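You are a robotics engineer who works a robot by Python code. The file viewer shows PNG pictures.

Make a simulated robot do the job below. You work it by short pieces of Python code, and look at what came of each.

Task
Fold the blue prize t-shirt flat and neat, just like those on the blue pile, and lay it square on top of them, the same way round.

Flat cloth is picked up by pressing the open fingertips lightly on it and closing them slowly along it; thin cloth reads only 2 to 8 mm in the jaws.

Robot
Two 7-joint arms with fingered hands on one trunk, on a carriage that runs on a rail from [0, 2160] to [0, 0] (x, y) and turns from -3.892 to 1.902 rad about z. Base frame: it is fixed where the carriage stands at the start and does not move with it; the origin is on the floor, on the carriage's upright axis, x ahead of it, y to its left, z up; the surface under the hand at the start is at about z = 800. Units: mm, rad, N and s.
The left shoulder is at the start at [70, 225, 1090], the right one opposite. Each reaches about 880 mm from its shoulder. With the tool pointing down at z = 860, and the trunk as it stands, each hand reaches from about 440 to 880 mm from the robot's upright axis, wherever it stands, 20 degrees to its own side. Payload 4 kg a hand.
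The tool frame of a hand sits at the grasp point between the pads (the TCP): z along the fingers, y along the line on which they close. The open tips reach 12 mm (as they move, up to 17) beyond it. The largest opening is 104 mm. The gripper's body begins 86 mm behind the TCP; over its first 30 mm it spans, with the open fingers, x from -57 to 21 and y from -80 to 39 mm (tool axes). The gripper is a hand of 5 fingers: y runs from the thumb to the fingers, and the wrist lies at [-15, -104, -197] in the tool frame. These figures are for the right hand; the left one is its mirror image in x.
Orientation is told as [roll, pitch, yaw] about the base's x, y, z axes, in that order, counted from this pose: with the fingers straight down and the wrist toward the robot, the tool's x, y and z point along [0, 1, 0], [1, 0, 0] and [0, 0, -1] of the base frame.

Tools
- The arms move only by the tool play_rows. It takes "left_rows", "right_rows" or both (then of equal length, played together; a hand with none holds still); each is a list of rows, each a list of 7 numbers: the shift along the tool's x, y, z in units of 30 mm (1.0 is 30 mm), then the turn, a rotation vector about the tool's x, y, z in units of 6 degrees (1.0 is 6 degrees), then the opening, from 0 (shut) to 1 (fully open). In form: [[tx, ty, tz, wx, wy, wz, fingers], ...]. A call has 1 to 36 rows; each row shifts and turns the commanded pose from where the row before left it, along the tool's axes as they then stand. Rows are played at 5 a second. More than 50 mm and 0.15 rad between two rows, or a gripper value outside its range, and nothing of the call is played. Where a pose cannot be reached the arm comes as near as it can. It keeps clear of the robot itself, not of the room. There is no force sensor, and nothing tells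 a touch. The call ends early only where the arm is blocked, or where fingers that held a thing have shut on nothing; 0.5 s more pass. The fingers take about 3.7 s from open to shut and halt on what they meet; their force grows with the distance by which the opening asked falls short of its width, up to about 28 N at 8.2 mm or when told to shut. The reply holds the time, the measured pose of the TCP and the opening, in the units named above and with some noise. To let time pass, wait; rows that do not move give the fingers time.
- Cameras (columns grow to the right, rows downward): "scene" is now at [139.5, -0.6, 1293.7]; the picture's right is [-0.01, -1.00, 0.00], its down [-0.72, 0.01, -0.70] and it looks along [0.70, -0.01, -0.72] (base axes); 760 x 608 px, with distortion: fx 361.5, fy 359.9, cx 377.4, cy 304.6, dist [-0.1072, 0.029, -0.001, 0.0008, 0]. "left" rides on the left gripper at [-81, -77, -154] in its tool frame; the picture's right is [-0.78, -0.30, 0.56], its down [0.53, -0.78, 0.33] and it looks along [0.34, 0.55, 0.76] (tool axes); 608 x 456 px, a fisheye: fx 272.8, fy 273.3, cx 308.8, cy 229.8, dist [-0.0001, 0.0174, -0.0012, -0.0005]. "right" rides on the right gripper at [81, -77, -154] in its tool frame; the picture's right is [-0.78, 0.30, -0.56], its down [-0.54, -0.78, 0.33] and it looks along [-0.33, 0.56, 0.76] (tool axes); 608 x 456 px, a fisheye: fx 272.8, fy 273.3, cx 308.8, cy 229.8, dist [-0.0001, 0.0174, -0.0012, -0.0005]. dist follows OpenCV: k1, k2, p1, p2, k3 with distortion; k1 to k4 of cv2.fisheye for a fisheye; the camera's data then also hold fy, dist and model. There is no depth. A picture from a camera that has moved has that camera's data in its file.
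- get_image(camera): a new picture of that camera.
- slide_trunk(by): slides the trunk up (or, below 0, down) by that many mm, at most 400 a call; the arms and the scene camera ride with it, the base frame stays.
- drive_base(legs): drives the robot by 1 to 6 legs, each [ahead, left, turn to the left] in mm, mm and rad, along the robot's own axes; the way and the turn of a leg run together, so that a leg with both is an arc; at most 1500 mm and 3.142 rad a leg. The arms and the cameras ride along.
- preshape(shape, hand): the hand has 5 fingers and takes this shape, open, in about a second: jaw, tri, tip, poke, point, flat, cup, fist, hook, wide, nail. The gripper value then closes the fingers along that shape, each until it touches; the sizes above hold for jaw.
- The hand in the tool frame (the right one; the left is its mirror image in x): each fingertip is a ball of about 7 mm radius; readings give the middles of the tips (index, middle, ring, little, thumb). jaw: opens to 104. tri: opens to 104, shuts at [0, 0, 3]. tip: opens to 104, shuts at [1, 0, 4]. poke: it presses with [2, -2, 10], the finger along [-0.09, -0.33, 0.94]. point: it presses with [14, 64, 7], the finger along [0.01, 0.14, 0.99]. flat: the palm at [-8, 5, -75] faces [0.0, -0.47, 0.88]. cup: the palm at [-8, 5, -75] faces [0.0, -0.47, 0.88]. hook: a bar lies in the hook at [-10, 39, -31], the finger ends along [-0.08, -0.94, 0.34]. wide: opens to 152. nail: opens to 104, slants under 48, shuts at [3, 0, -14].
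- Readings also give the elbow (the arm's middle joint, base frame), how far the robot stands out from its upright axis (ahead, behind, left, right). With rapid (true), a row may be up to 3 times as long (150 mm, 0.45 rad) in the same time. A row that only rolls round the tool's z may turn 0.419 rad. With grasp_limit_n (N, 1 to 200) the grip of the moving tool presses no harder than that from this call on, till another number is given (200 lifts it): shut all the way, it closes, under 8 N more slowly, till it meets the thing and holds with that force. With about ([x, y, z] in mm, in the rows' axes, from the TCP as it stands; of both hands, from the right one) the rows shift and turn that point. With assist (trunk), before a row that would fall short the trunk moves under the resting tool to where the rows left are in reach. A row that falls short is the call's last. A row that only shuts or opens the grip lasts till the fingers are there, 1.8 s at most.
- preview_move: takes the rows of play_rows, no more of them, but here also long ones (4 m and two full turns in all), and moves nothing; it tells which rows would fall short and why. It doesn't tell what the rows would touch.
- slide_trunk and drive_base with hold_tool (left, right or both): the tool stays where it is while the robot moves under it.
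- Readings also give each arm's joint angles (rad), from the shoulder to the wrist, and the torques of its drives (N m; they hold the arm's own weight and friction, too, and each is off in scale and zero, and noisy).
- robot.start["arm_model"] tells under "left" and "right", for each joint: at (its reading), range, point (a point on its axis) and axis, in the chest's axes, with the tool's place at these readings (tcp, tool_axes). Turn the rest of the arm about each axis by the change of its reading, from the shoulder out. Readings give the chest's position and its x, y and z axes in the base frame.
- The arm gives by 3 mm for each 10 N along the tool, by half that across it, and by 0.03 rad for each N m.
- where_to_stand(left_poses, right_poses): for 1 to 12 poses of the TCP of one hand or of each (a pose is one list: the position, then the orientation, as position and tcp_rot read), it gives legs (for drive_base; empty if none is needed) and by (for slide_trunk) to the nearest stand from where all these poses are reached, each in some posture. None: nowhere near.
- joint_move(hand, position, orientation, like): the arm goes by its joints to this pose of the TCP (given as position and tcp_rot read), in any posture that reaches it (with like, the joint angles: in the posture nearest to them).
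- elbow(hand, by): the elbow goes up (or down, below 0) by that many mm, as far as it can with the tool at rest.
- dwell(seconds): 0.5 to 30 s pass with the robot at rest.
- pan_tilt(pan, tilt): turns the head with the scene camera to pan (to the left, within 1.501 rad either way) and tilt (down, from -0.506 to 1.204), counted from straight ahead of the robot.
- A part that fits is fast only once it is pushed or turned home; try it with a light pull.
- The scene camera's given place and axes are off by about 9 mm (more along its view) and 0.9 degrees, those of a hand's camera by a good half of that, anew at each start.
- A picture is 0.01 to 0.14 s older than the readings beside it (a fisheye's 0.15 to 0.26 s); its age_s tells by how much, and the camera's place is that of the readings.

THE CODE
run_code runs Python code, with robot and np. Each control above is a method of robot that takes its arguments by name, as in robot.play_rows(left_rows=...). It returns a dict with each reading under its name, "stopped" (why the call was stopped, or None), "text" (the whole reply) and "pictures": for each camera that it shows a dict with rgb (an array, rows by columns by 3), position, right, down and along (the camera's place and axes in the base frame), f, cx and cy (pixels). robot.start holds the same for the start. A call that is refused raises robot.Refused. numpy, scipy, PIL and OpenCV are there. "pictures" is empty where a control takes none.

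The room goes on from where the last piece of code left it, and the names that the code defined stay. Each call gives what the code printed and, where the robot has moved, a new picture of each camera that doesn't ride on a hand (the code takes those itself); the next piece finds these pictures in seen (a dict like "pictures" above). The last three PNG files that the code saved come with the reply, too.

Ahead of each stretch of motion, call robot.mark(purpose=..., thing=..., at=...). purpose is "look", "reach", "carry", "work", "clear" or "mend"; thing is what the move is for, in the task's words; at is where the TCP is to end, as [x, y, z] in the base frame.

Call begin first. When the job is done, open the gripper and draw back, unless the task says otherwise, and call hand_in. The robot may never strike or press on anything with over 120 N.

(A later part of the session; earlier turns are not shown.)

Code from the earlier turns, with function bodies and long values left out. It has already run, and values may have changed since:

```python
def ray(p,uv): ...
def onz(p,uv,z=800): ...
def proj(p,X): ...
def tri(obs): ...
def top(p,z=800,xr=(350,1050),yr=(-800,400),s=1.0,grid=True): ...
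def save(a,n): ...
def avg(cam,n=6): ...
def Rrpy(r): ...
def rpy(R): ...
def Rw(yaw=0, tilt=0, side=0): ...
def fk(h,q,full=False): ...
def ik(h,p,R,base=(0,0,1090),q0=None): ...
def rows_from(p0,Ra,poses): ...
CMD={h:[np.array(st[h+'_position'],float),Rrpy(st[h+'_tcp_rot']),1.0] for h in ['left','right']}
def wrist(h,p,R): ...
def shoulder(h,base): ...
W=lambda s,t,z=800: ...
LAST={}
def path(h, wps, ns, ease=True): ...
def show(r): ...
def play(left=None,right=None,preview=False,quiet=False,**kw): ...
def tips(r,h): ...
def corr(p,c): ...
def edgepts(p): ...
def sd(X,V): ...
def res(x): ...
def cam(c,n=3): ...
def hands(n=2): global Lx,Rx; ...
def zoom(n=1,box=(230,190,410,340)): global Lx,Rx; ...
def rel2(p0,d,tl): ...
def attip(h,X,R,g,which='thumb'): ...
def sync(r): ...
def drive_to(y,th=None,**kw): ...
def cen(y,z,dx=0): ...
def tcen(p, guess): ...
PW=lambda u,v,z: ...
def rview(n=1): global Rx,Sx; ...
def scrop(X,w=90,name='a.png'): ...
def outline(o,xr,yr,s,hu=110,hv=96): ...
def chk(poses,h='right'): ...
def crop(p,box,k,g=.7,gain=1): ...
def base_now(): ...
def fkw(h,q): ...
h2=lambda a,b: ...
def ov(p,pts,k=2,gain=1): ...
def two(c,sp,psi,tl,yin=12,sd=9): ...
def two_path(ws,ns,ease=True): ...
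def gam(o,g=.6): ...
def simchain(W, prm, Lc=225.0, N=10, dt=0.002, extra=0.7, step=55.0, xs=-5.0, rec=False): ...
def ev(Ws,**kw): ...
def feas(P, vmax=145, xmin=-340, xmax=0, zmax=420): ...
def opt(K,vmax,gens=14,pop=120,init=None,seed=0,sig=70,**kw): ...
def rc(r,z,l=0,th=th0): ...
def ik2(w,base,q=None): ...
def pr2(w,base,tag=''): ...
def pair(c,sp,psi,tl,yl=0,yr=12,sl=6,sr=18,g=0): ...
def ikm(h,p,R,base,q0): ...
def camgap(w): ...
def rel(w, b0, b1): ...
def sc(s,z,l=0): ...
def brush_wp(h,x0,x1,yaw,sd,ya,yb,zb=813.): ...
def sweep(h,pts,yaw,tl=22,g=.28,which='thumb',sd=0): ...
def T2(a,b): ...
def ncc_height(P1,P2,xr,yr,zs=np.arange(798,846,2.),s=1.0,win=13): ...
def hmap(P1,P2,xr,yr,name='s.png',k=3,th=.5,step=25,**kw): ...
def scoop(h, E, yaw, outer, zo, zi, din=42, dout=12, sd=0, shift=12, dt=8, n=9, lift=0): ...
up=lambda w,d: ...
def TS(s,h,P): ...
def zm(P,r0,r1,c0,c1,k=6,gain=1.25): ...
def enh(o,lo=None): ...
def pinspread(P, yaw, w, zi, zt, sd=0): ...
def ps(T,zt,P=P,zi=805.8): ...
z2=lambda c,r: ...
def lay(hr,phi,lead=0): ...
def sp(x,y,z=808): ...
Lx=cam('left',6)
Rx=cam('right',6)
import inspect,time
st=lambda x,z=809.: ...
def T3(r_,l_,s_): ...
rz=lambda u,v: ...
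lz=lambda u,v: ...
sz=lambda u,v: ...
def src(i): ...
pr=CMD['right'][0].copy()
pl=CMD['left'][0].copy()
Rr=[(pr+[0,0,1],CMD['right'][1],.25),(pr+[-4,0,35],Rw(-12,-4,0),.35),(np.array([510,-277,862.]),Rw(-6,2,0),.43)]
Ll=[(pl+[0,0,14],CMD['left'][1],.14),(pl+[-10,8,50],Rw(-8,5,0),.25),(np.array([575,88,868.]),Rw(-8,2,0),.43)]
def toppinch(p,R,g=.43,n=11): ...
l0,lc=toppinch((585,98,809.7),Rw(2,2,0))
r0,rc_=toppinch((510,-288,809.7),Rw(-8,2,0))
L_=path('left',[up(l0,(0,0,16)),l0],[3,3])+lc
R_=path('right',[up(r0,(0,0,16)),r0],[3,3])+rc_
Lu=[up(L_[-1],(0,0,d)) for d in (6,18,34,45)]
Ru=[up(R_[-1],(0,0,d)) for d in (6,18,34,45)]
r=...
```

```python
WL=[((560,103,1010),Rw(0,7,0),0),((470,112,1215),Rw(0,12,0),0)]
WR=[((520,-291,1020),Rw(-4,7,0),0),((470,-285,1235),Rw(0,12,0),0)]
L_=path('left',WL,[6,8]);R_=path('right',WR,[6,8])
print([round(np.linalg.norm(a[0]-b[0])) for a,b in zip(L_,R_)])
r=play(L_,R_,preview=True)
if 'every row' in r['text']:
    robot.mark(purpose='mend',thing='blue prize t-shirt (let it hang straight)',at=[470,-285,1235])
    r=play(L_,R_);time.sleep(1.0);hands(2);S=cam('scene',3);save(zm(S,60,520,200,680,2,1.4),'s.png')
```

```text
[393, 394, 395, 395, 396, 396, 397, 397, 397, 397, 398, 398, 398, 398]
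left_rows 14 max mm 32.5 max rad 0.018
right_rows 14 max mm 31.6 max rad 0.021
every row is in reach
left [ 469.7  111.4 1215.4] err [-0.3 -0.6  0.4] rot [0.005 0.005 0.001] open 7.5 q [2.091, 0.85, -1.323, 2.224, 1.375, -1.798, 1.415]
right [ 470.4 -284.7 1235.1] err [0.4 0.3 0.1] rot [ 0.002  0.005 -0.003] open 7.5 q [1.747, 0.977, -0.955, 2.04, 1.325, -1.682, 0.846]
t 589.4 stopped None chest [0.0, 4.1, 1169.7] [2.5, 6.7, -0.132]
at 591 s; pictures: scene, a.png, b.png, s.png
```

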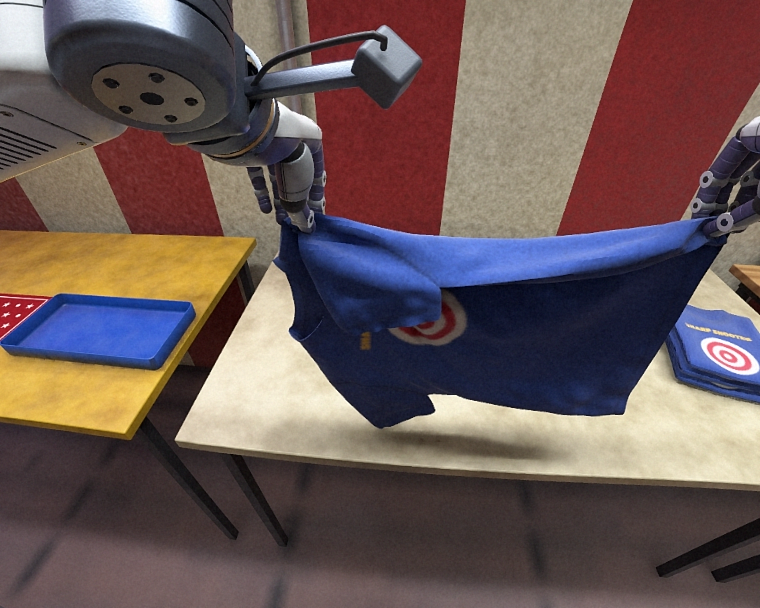

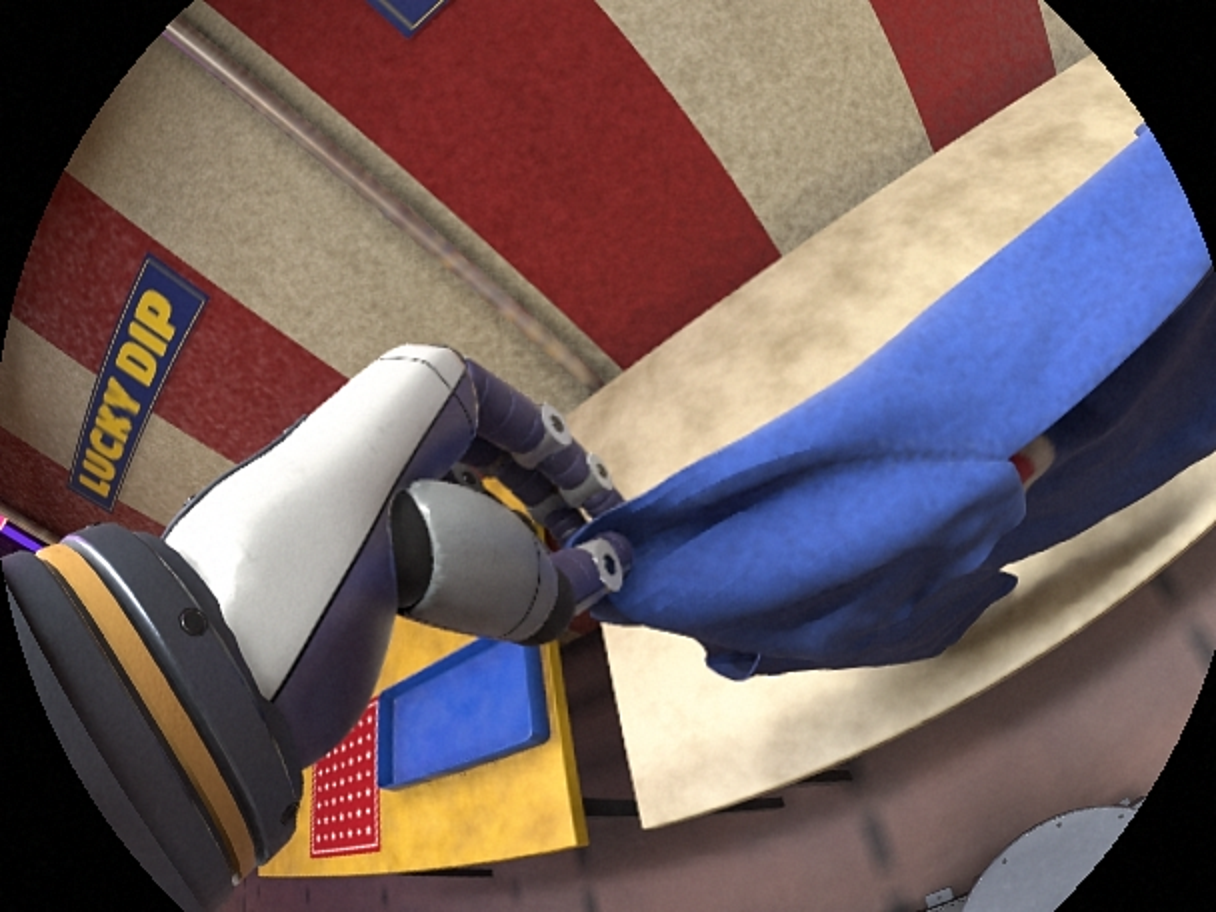

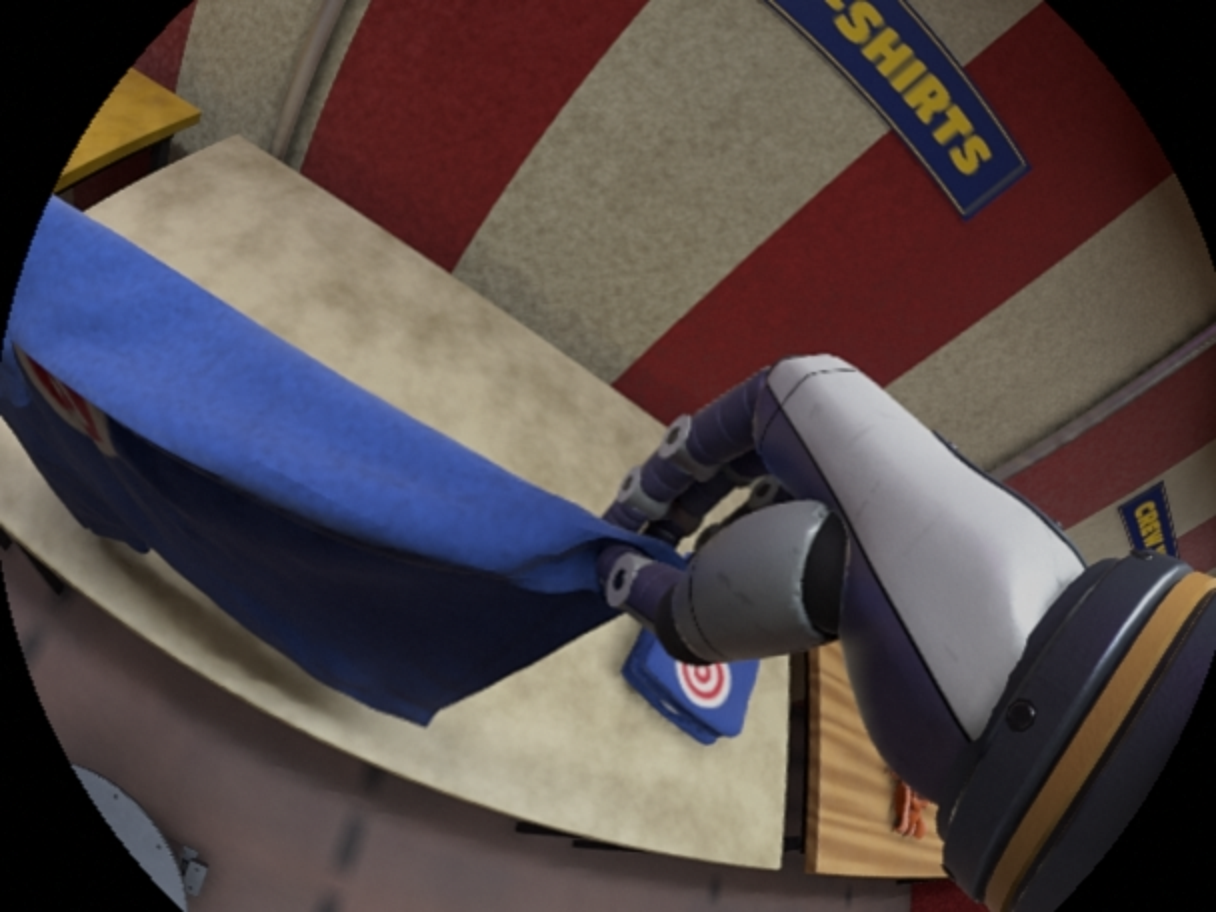

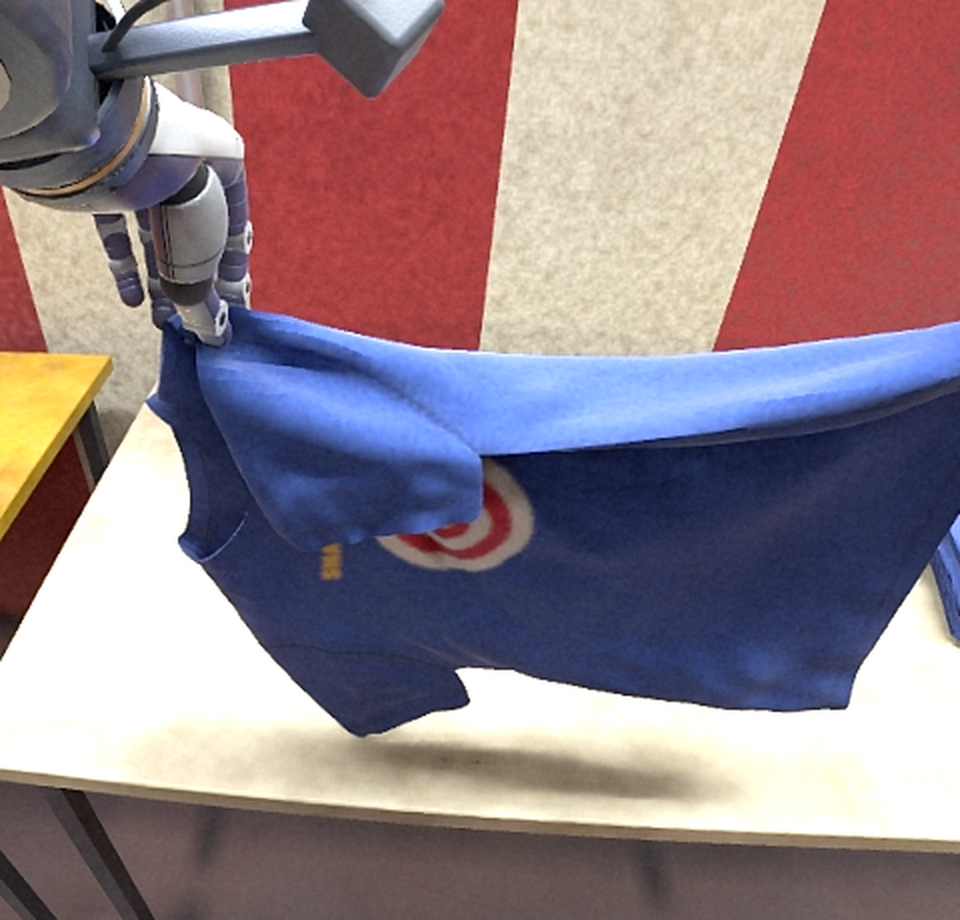

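```python
t0=(np.array(r['left_joint torques']),np.array(r['right_joint torques']))
L_=path('left',[((462,117,1203),Rw(0,12,0),0)],[3]);R_=path('right',[((462,-289,1223),Rw(0,12,0),0)],[3])
robot.mark(purpose='mend',thing='blue prize t-shirt (let it hang straight)',at=[462,-289,1223])
r=play(L_,R_);time.sleep(.8);hands(2);S=cam('scene',4);save(zm(S,170,480,240,760,2,1.6),'s.png')
print(np.array(r['left_joint torques'])-t0[0],np.array(r['right_joint torques'])-t0[1])
```

```text
left [ 462.2  116.3 1203. ] err [ 0.2 -0.7  0. ] rot [0.005 0.005 0.001] open 7.5 q [2.075, 0.876, -1.321, 2.274, 1.372, -1.796, 1.44]
right [ 462.7 -288.7 1222.9] err [ 0.7  0.3 -0.1] rot [ 0.002  0.005 -0.003] open 7.5 q [1.719, 1.016, -0.948, 2.086, 1.326, -1.665, 0.855]
t 592.1 stopped None chest [0.0, 4.1, 1169.7] [2.5, 6.7, -0.132]
[ 0.71  0.18  0.6   0.13  0.11 -0.24 -0.02] [ 0.23 -0.07  0.55 -0.62  0.12 -0.02 -0.02]
at 593 s; pictures: scene, a.png, b.png, s.png
```

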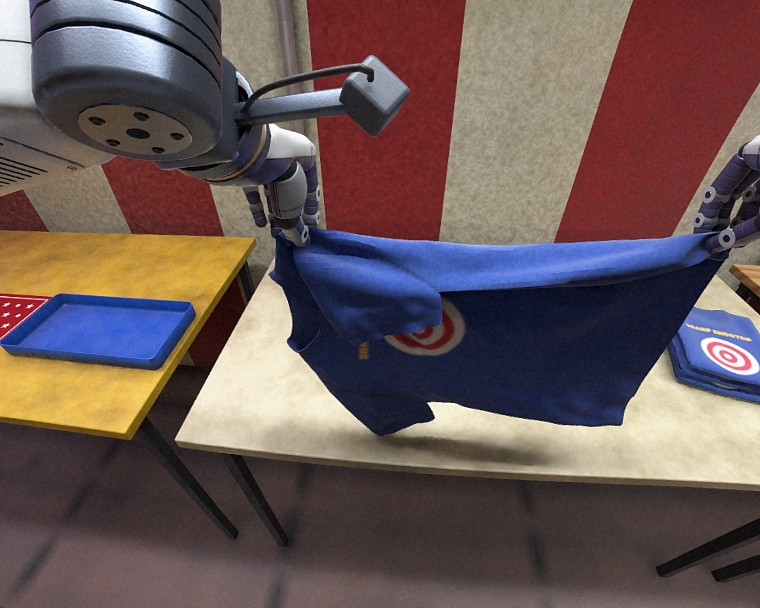

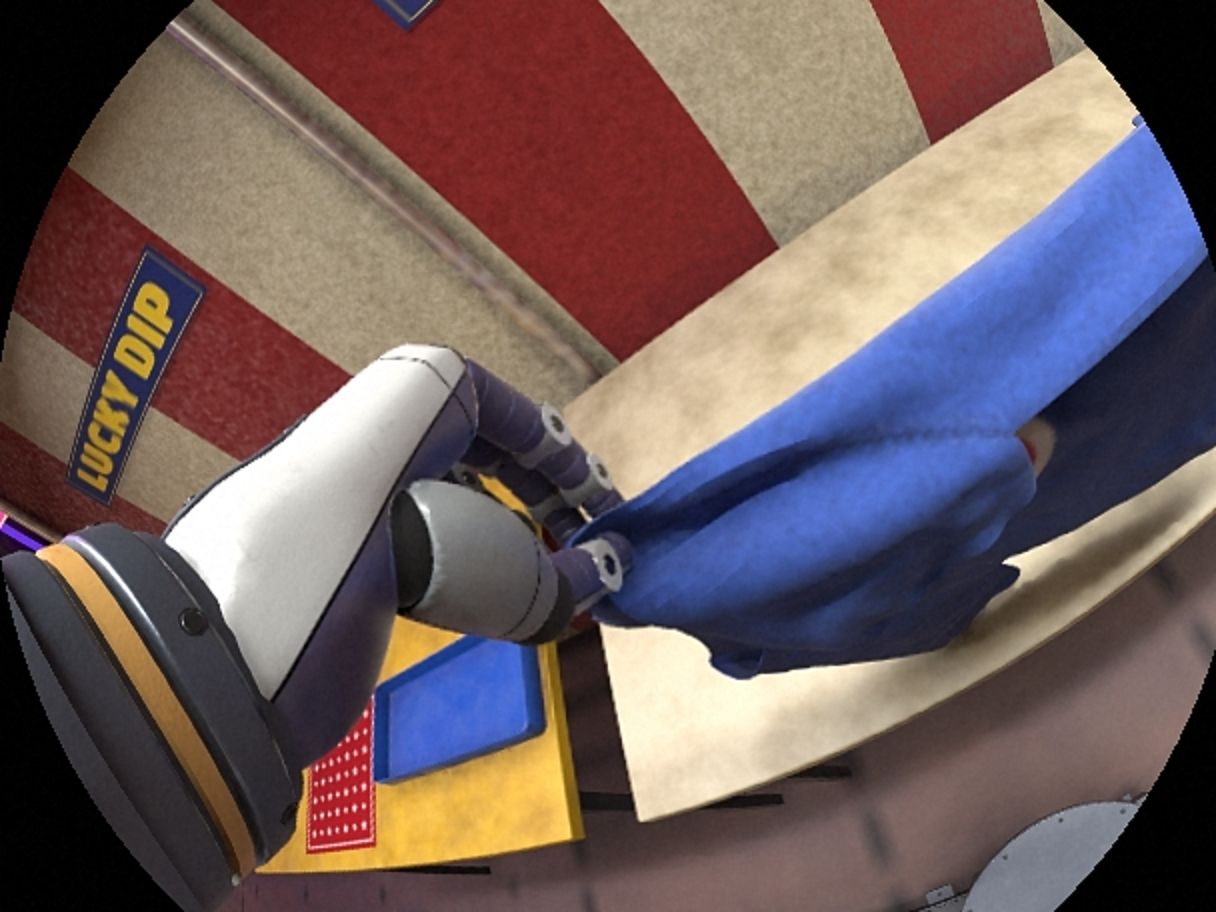

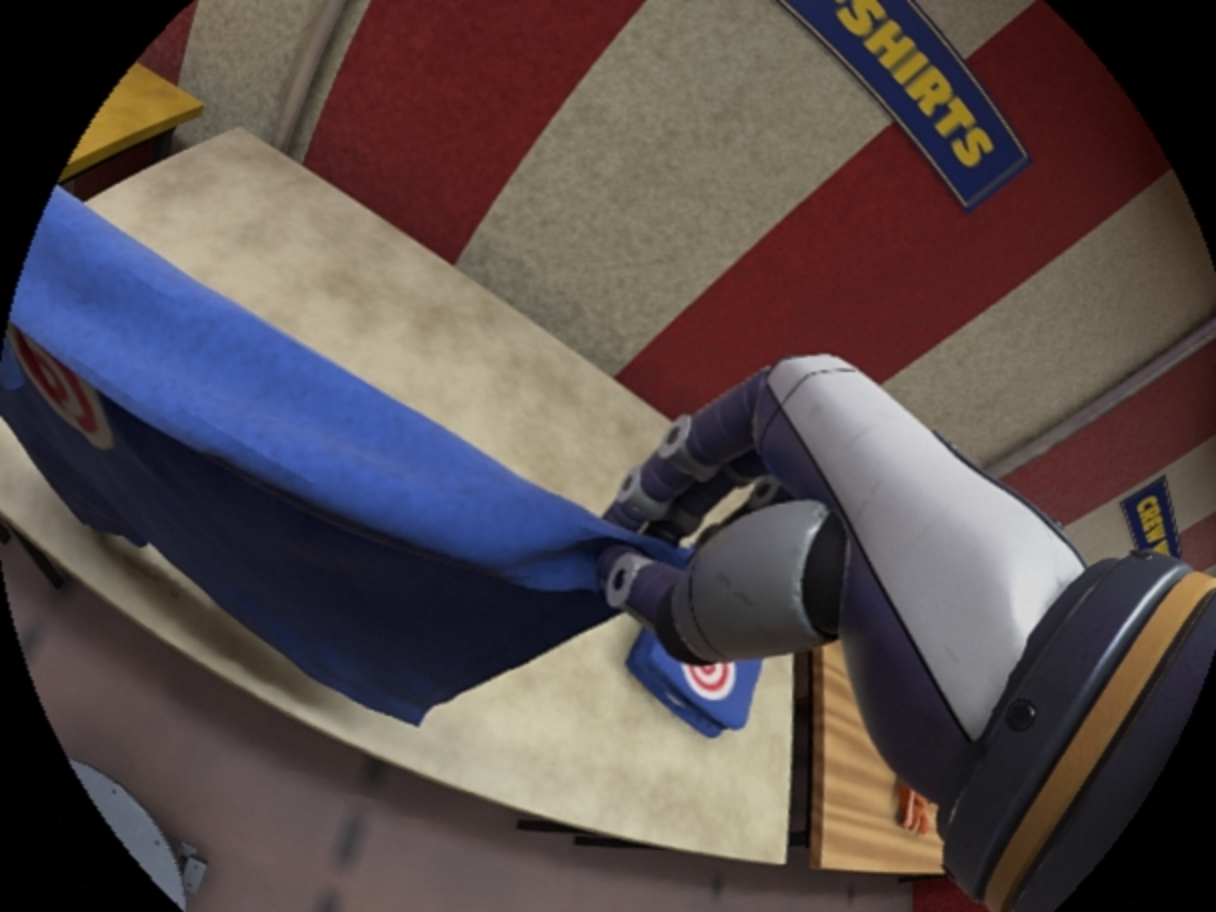

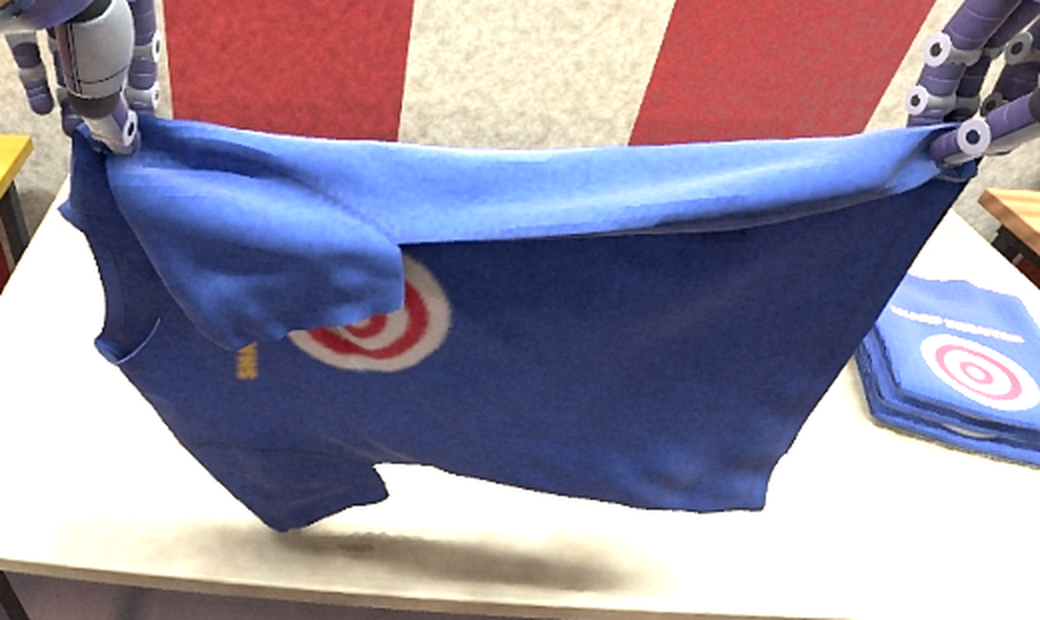

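```python
WL=[((440,117,1189),Rw(0,11,0),0),((520,117,1118),Rw(0,12,0),0),((680,116,975),Rw(-2,15,0),0),((800,115,868),Rw(-4,19,0),0),((850,115,826),Rw(-5,21,0),0)]
WR=[((432,-288,1200),Rw(0,11,0),0),((485,-287,1120),Rw(0,12,0),0),((640,-287,980),Rw(-2,15,0),0),((760,-288,872),Rw(-4,18,0),0),((812,-288,826),Rw(-5,20,0),0)]
ns=[3,5,9,6,4]
L_=path('left',WL,ns);R_=path('right',WR,ns)
print([round(np.linalg.norm(a[0]-b[0])) for a,b in zip(L_,R_)])
r=play(L_,R_,preview=True)
if 'every row' in r['text']:
    robot.mark(purpose='mend',thing='blue prize t-shirt (lay it out face up)',at=[812,-288,826])
    r=play(L_,R_);time.sleep(.6);hands(2);S=cam('scene',4);save(top(S,805,(400,900),(-380,220),2),'s.png')
```

```text
[406, 406, 405, 405, 405, 405, 405, 405, 406, 406, 406, 406, 406, 406, 405, 405, 405, 405, 405, 405, 405, 405, 405, 405, 405, 405, 405]
left_rows 27 max mm 30.6 max rad 0.014
right_rows 27 max mm 30.6 max rad 0.011
every row is in reach
left [849.7 115.4 825.7] err [-0.3  0.4 -0.3] rot [-0.002 -0.     0.002] open 7.5 q [1.3, 0.4, -1.707, 0.819, 0.532, -0.482, 1.236]
right [ 812.  -288.2  825.9] err [ 0.  -0.2 -0.1] rot [0.003 0.003 0.001] open 7.5 q [1.185, 0.271, -1.312, 0.637, 0.627, -0.464, 0.73]
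t 599.0 stopped None chest [-0.2, 4.1, 1169.7] [2.5, 6.7, -0.132]
at 599 s; pictures: scene, a.png, b.png, s.png
```

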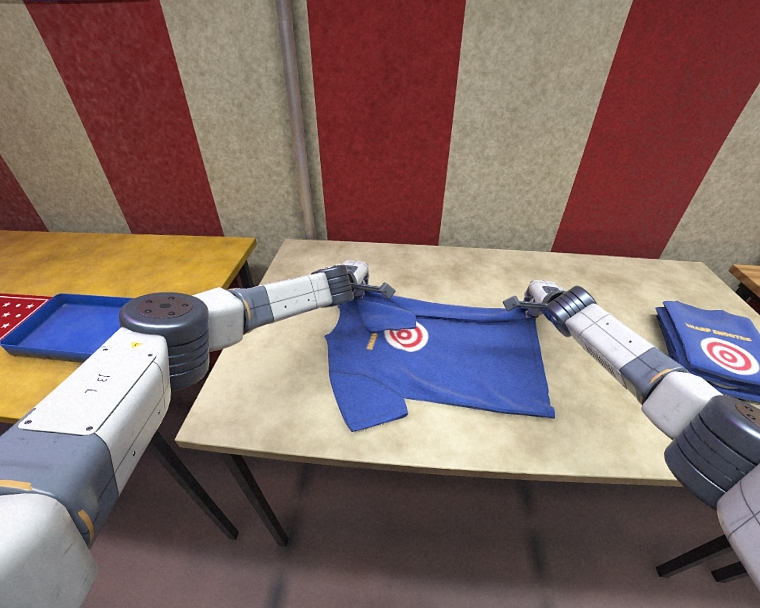

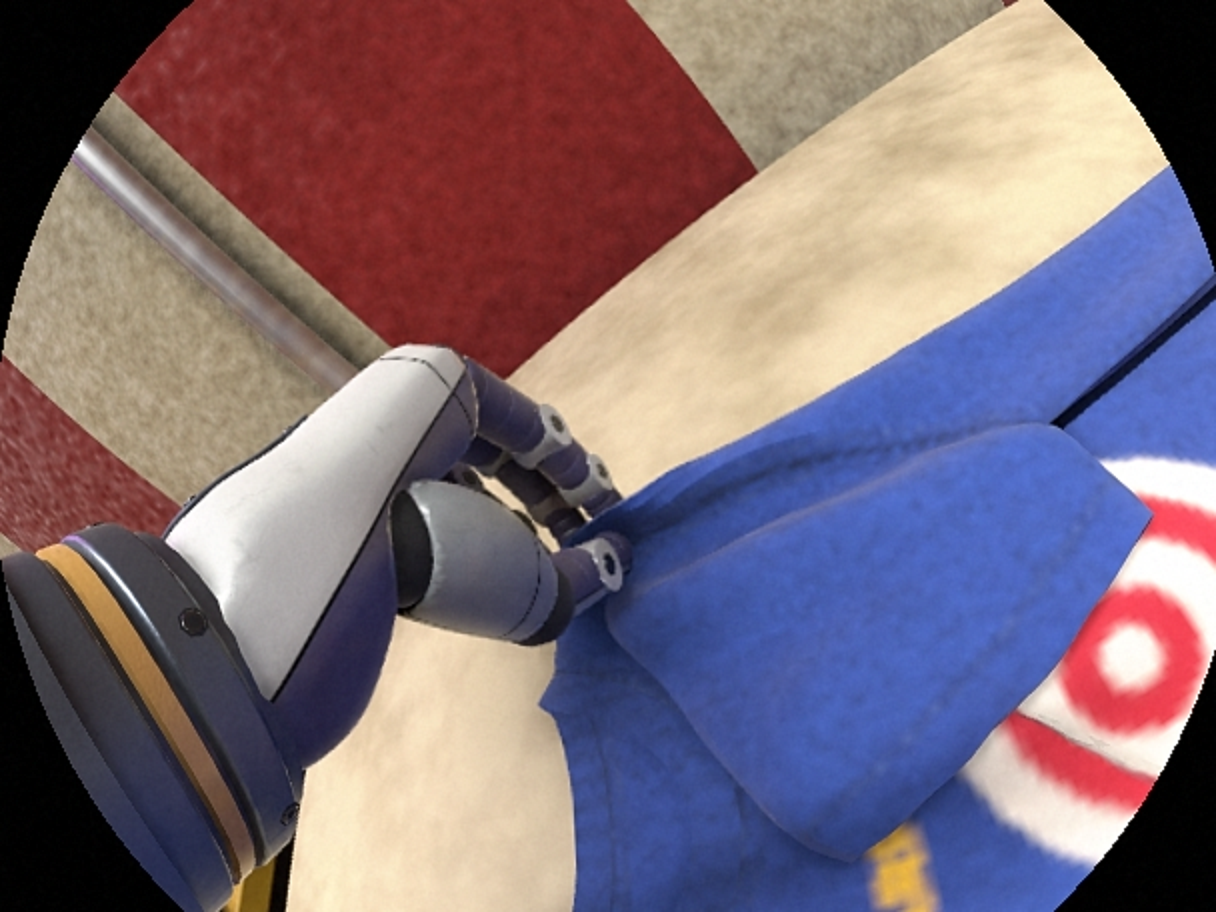

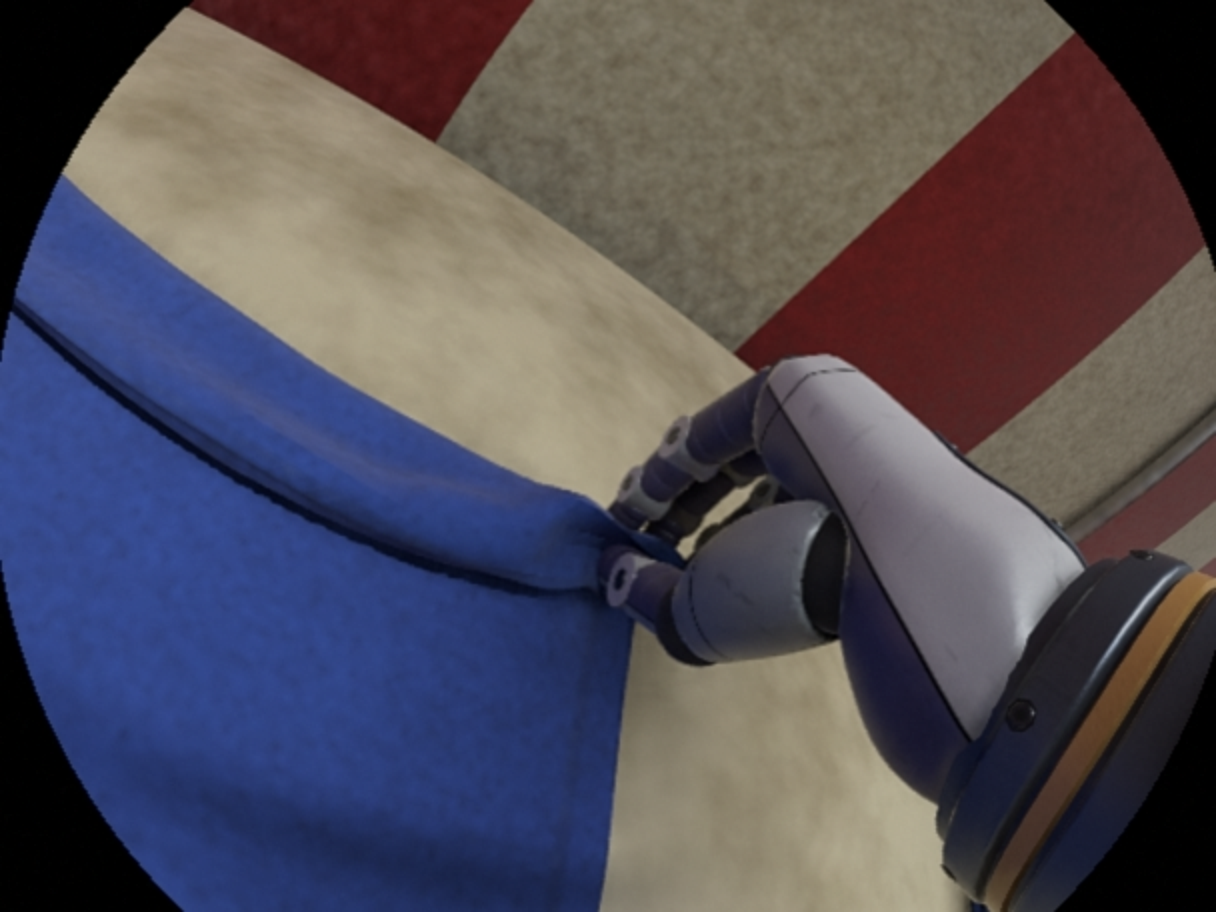

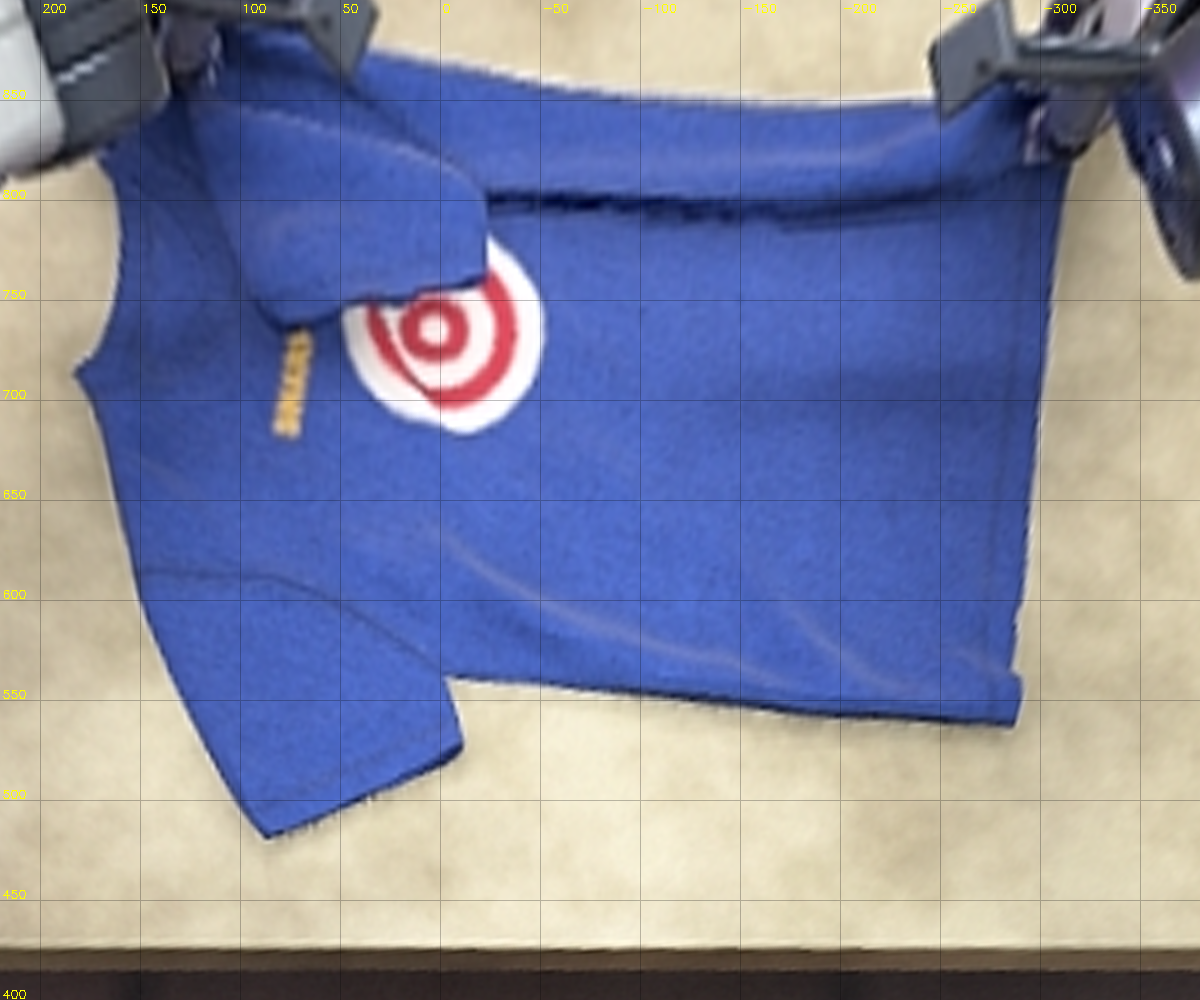

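```python
pr=CMD['right'][0].copy();pl=CMD['left'][0].copy()
Rr=[(pr+[2,0,-2],CMD['right'][1],.25),(pr+[-6,0,32],Rw(-5,16,0),.36),(np.array([619,-270,860.]),Rw(-5,2,0),.43)]
Ll=[(pl+[2,0,-2],CMD['left'][1],.25),(pl+[-6,2,34],Rw(-5,16,0),.36),(np.array([668,141,862.]),Rw(-5,2,0),.43)]
R_=path('right',Rr,[4,3,7]);L_=path('left',Ll,[4,3,7])
r=play(left=L_,right=R_,preview=True)
if 'every row' in r['text']:
    robot.mark(purpose='reach',thing='blue prize t-shirt (near fold line)',at=Rr[-1][0].tolist())
    r=play(left=L_,right=R_);time.sleep(.5);hands(4);S=cam('scene',4)
    a_=top(Lx,805,(480,800),(-50,200),2.4);b_=top(Rx,805,(480,800),(-330,-80),2.4)
    save(np.hstack([np.clip(a_*1.1,0,255),np.clip(b_*1.5,0,255)]).astype(np.uint8),'s.png')
```

```text
left_rows 14 max mm 38.0 max rad 0.039
right_rows 14 max mm 40.4 max rad 0.039
every row is in reach
left [667.5 141.5 861.7] err [-0.5  0.5 -0.3] rot [ 0.002 -0.003  0.001] open 44.1 q [1.491, 0.801, -1.799, 1.658, 0.819, -0.951, 1.223]
right [ 618.3 -270.6  859.9] err [-0.7 -0.6 -0.1] rot [-0.004  0.    -0.004] open 44.4 q [1.161, 0.738, -1.332, 1.627, 0.728, -1.105, 0.955]
t 603.0 stopped None chest [-0.3, 4.2, 1169.2] [2.5, 6.7, -0.132]
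at 603 s; pictures: scene, a.png, b.png, s.png
```

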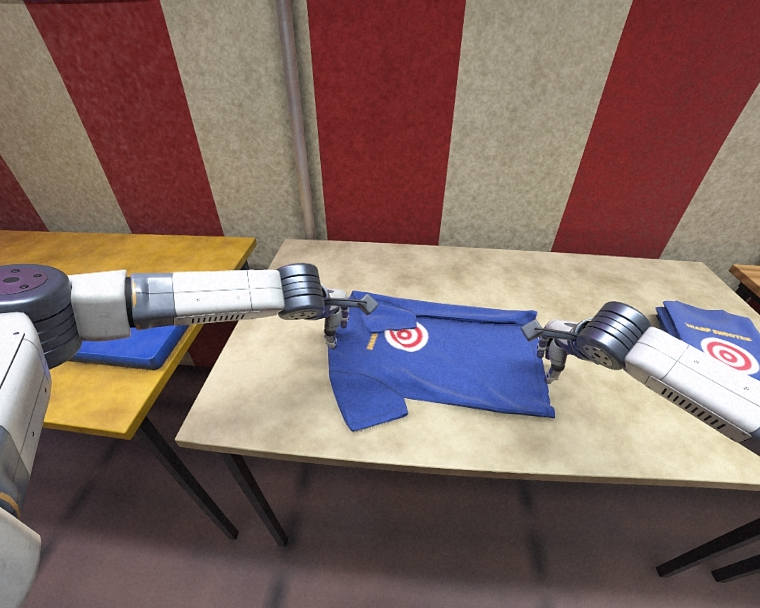

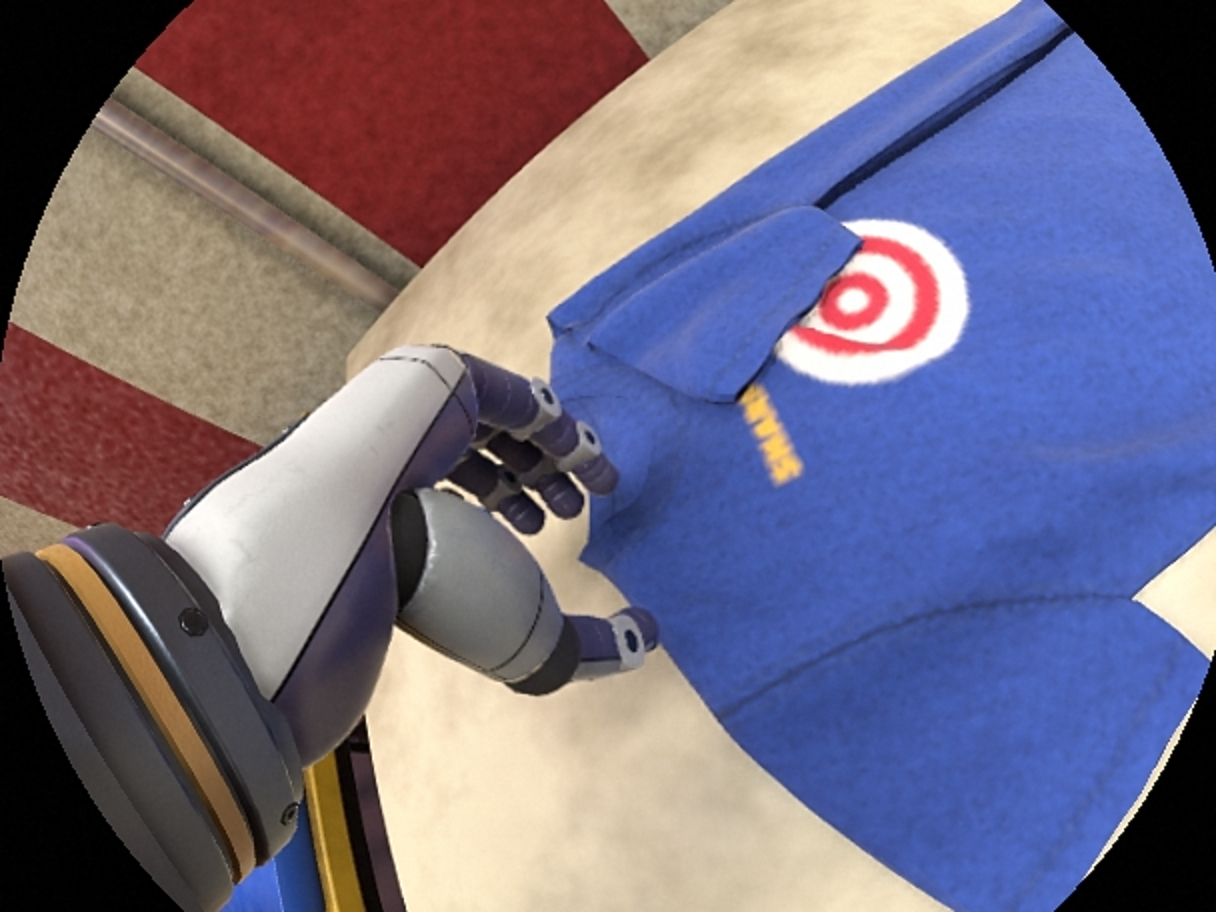

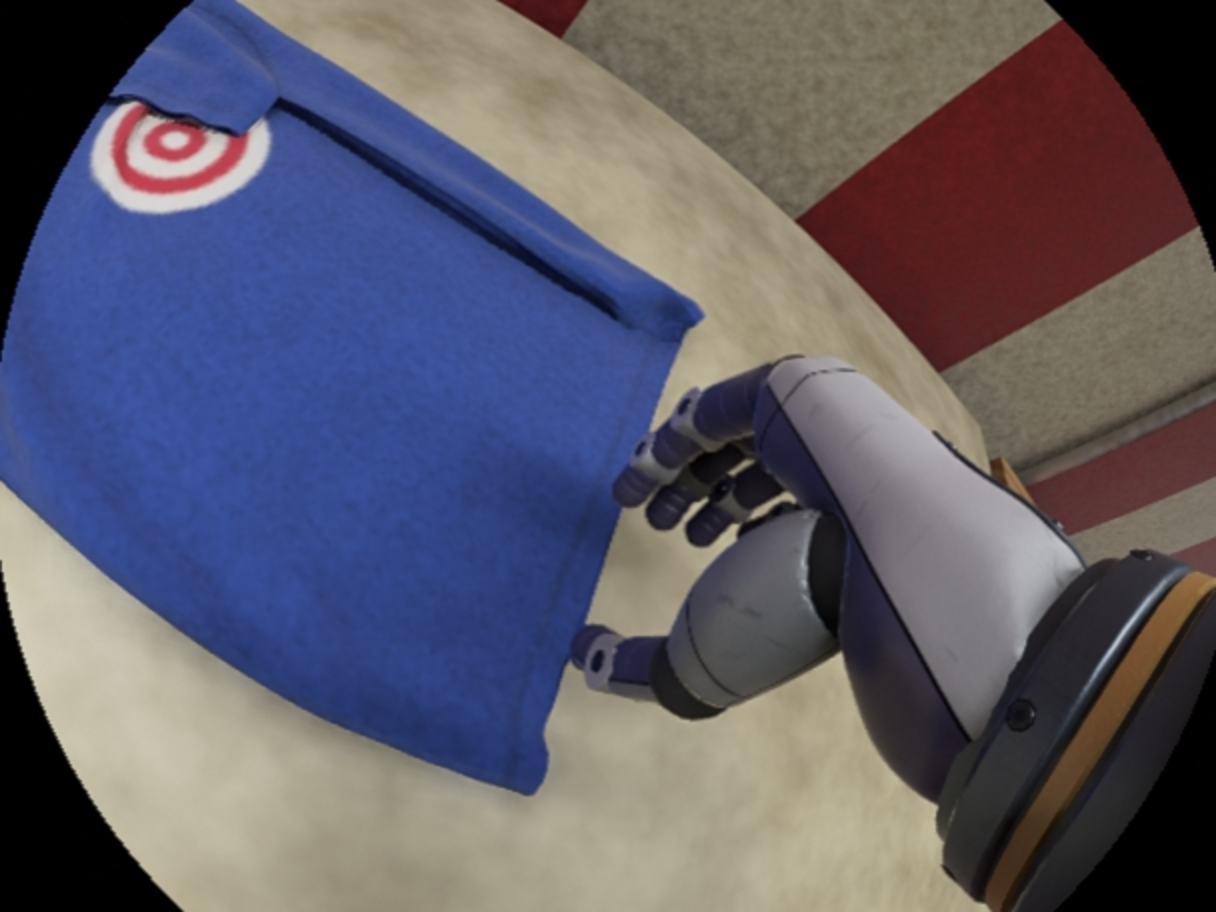

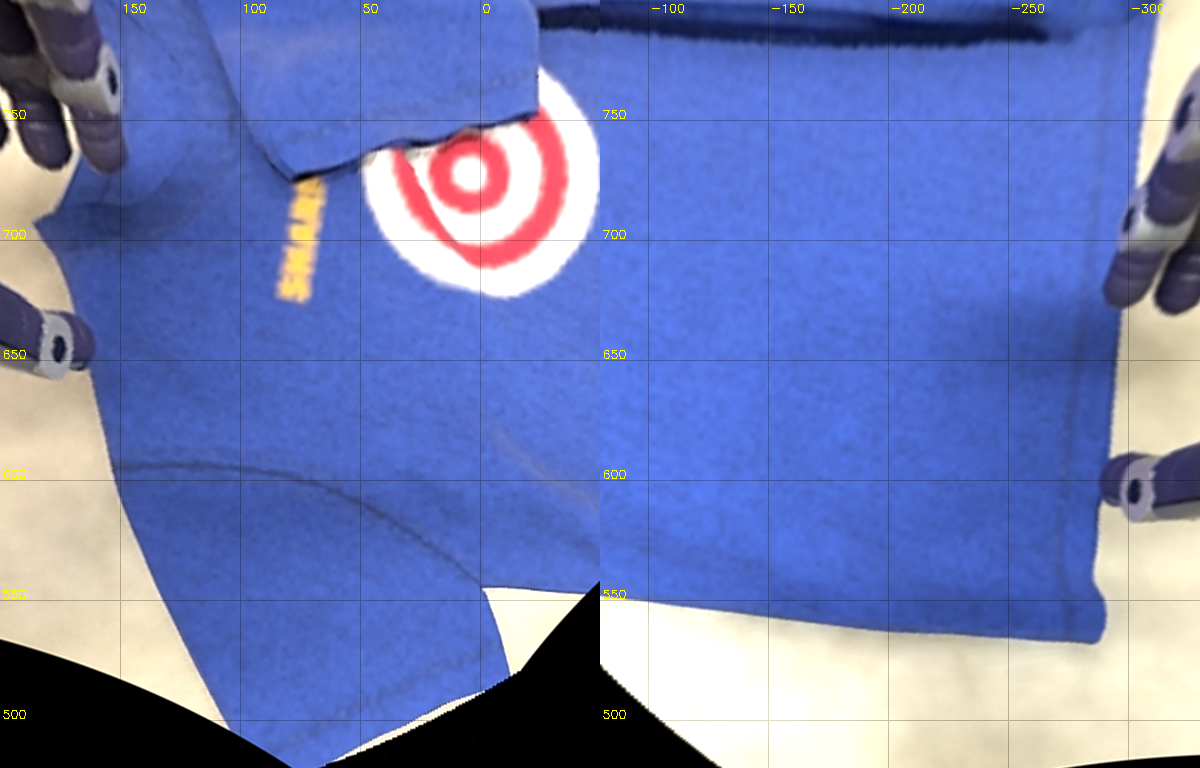

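```python
S=cam('scene',10);hands(8)
save(zm(S,375,430,395,565,8,1.5),'s.png');save(zm(Rx,280,410,90,300,6,1.9),'b.png')
Z,C=hmap(Rx,S,(510,860),(-330,-20),name='a.png',k=3,step=16)
```

```text
at 603 s; pictures: s.png, b.png, a.png
```

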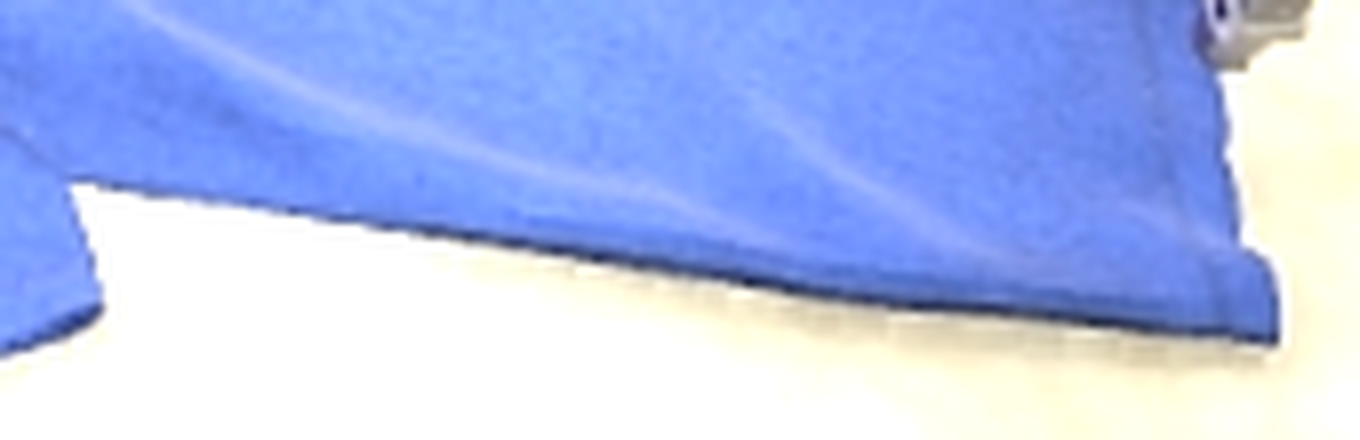

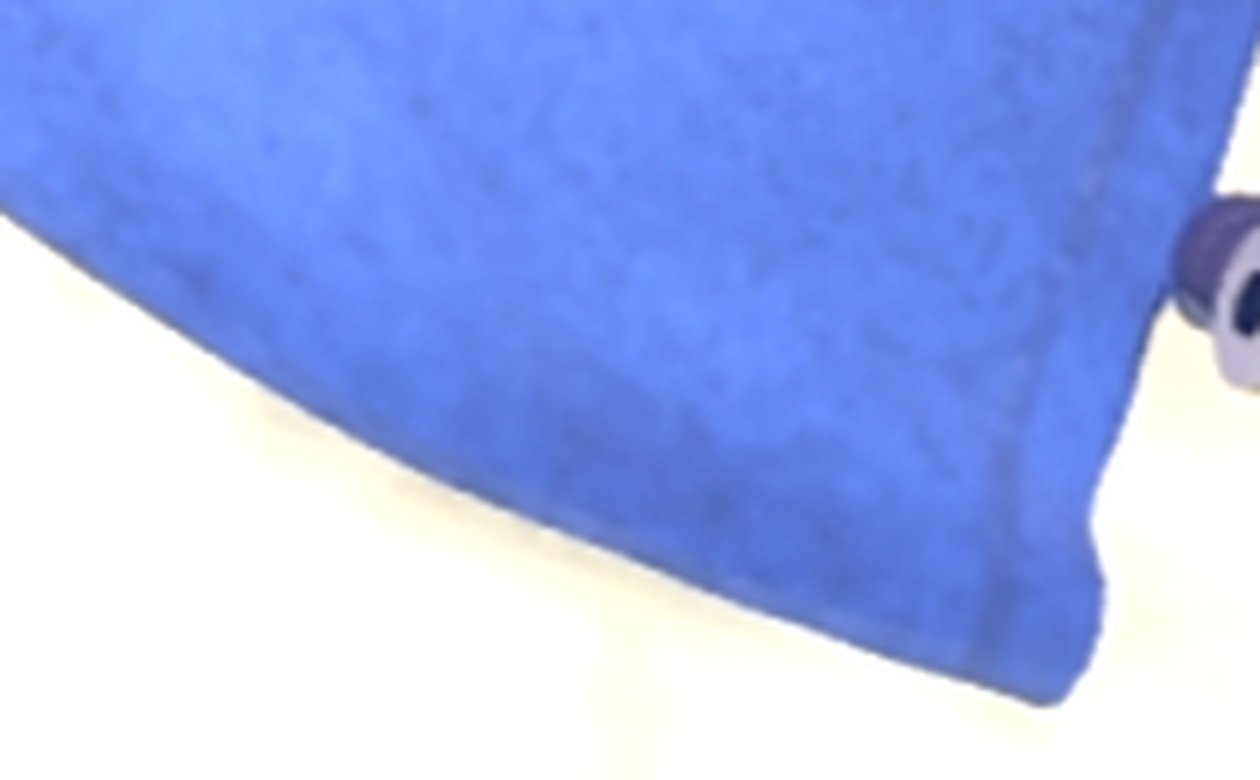

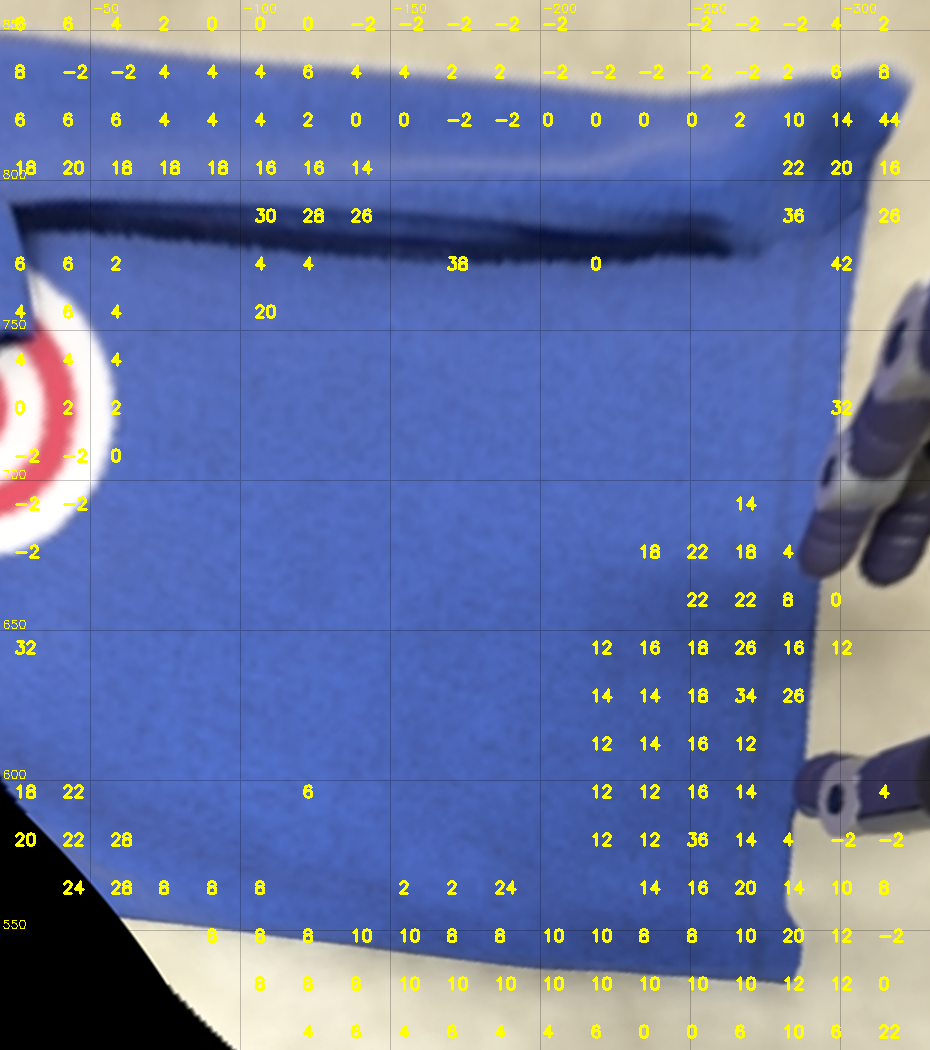

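```python
l0,lc=toppinch((658,140,809.7),Rw(-6,2,0));r0,rc_=toppinch((605,-267,809.7),Rw(-7,2,0))
L_=path('left',[up(l0,(0,0,16)),l0],[3,3])+lc;R_=path('right',[up(r0,(0,0,16)),r0],[3,3])+rc_
Lu=[up(L_[-1],(0,d*.05,d)) for d in (6,18,34,45)];Ru=[up(R_[-1],(0,-d*.05,d)) for d in (6,18,34,45)]
r=play(left=L_+Lu,right=R_+Ru,preview=True)
if 'every row' in r['text']:
    robot.mark(purpose='work',thing='blue prize t-shirt (pinch the fold line)',at=r0[0].tolist())
    r=play(left=L_+Lu,right=R_+Ru,grasp_limit_n=18);time.sleep(.5);hands(3)
```

```text
left_rows 22 max mm 17.0 max rad 0.007
right_rows 22 max mm 16.9 max rad 0.014
every row is in reach
left [658.1 143.1 854.5] err [ 0.1  0.8 -0.2] rot [ 0.002 -0.002  0.002] open 8.1 q [1.471, 0.82, -1.798, 1.688, 0.794, -0.942, 1.227]
right [ 604.8 -269.5  855.2] err [-0.2 -0.2  0.5] rot [-0.003  0.002  0.002] open 6.7 q [1.136, 0.756, -1.33, 1.679, 0.688, -1.134, 1.016]
t 609.2 stopped None chest [-0.0, 4.1, 1170.3] [2.5, 6.7, -0.132]
at 610 s; pictures: scene, a.png, b.png
```

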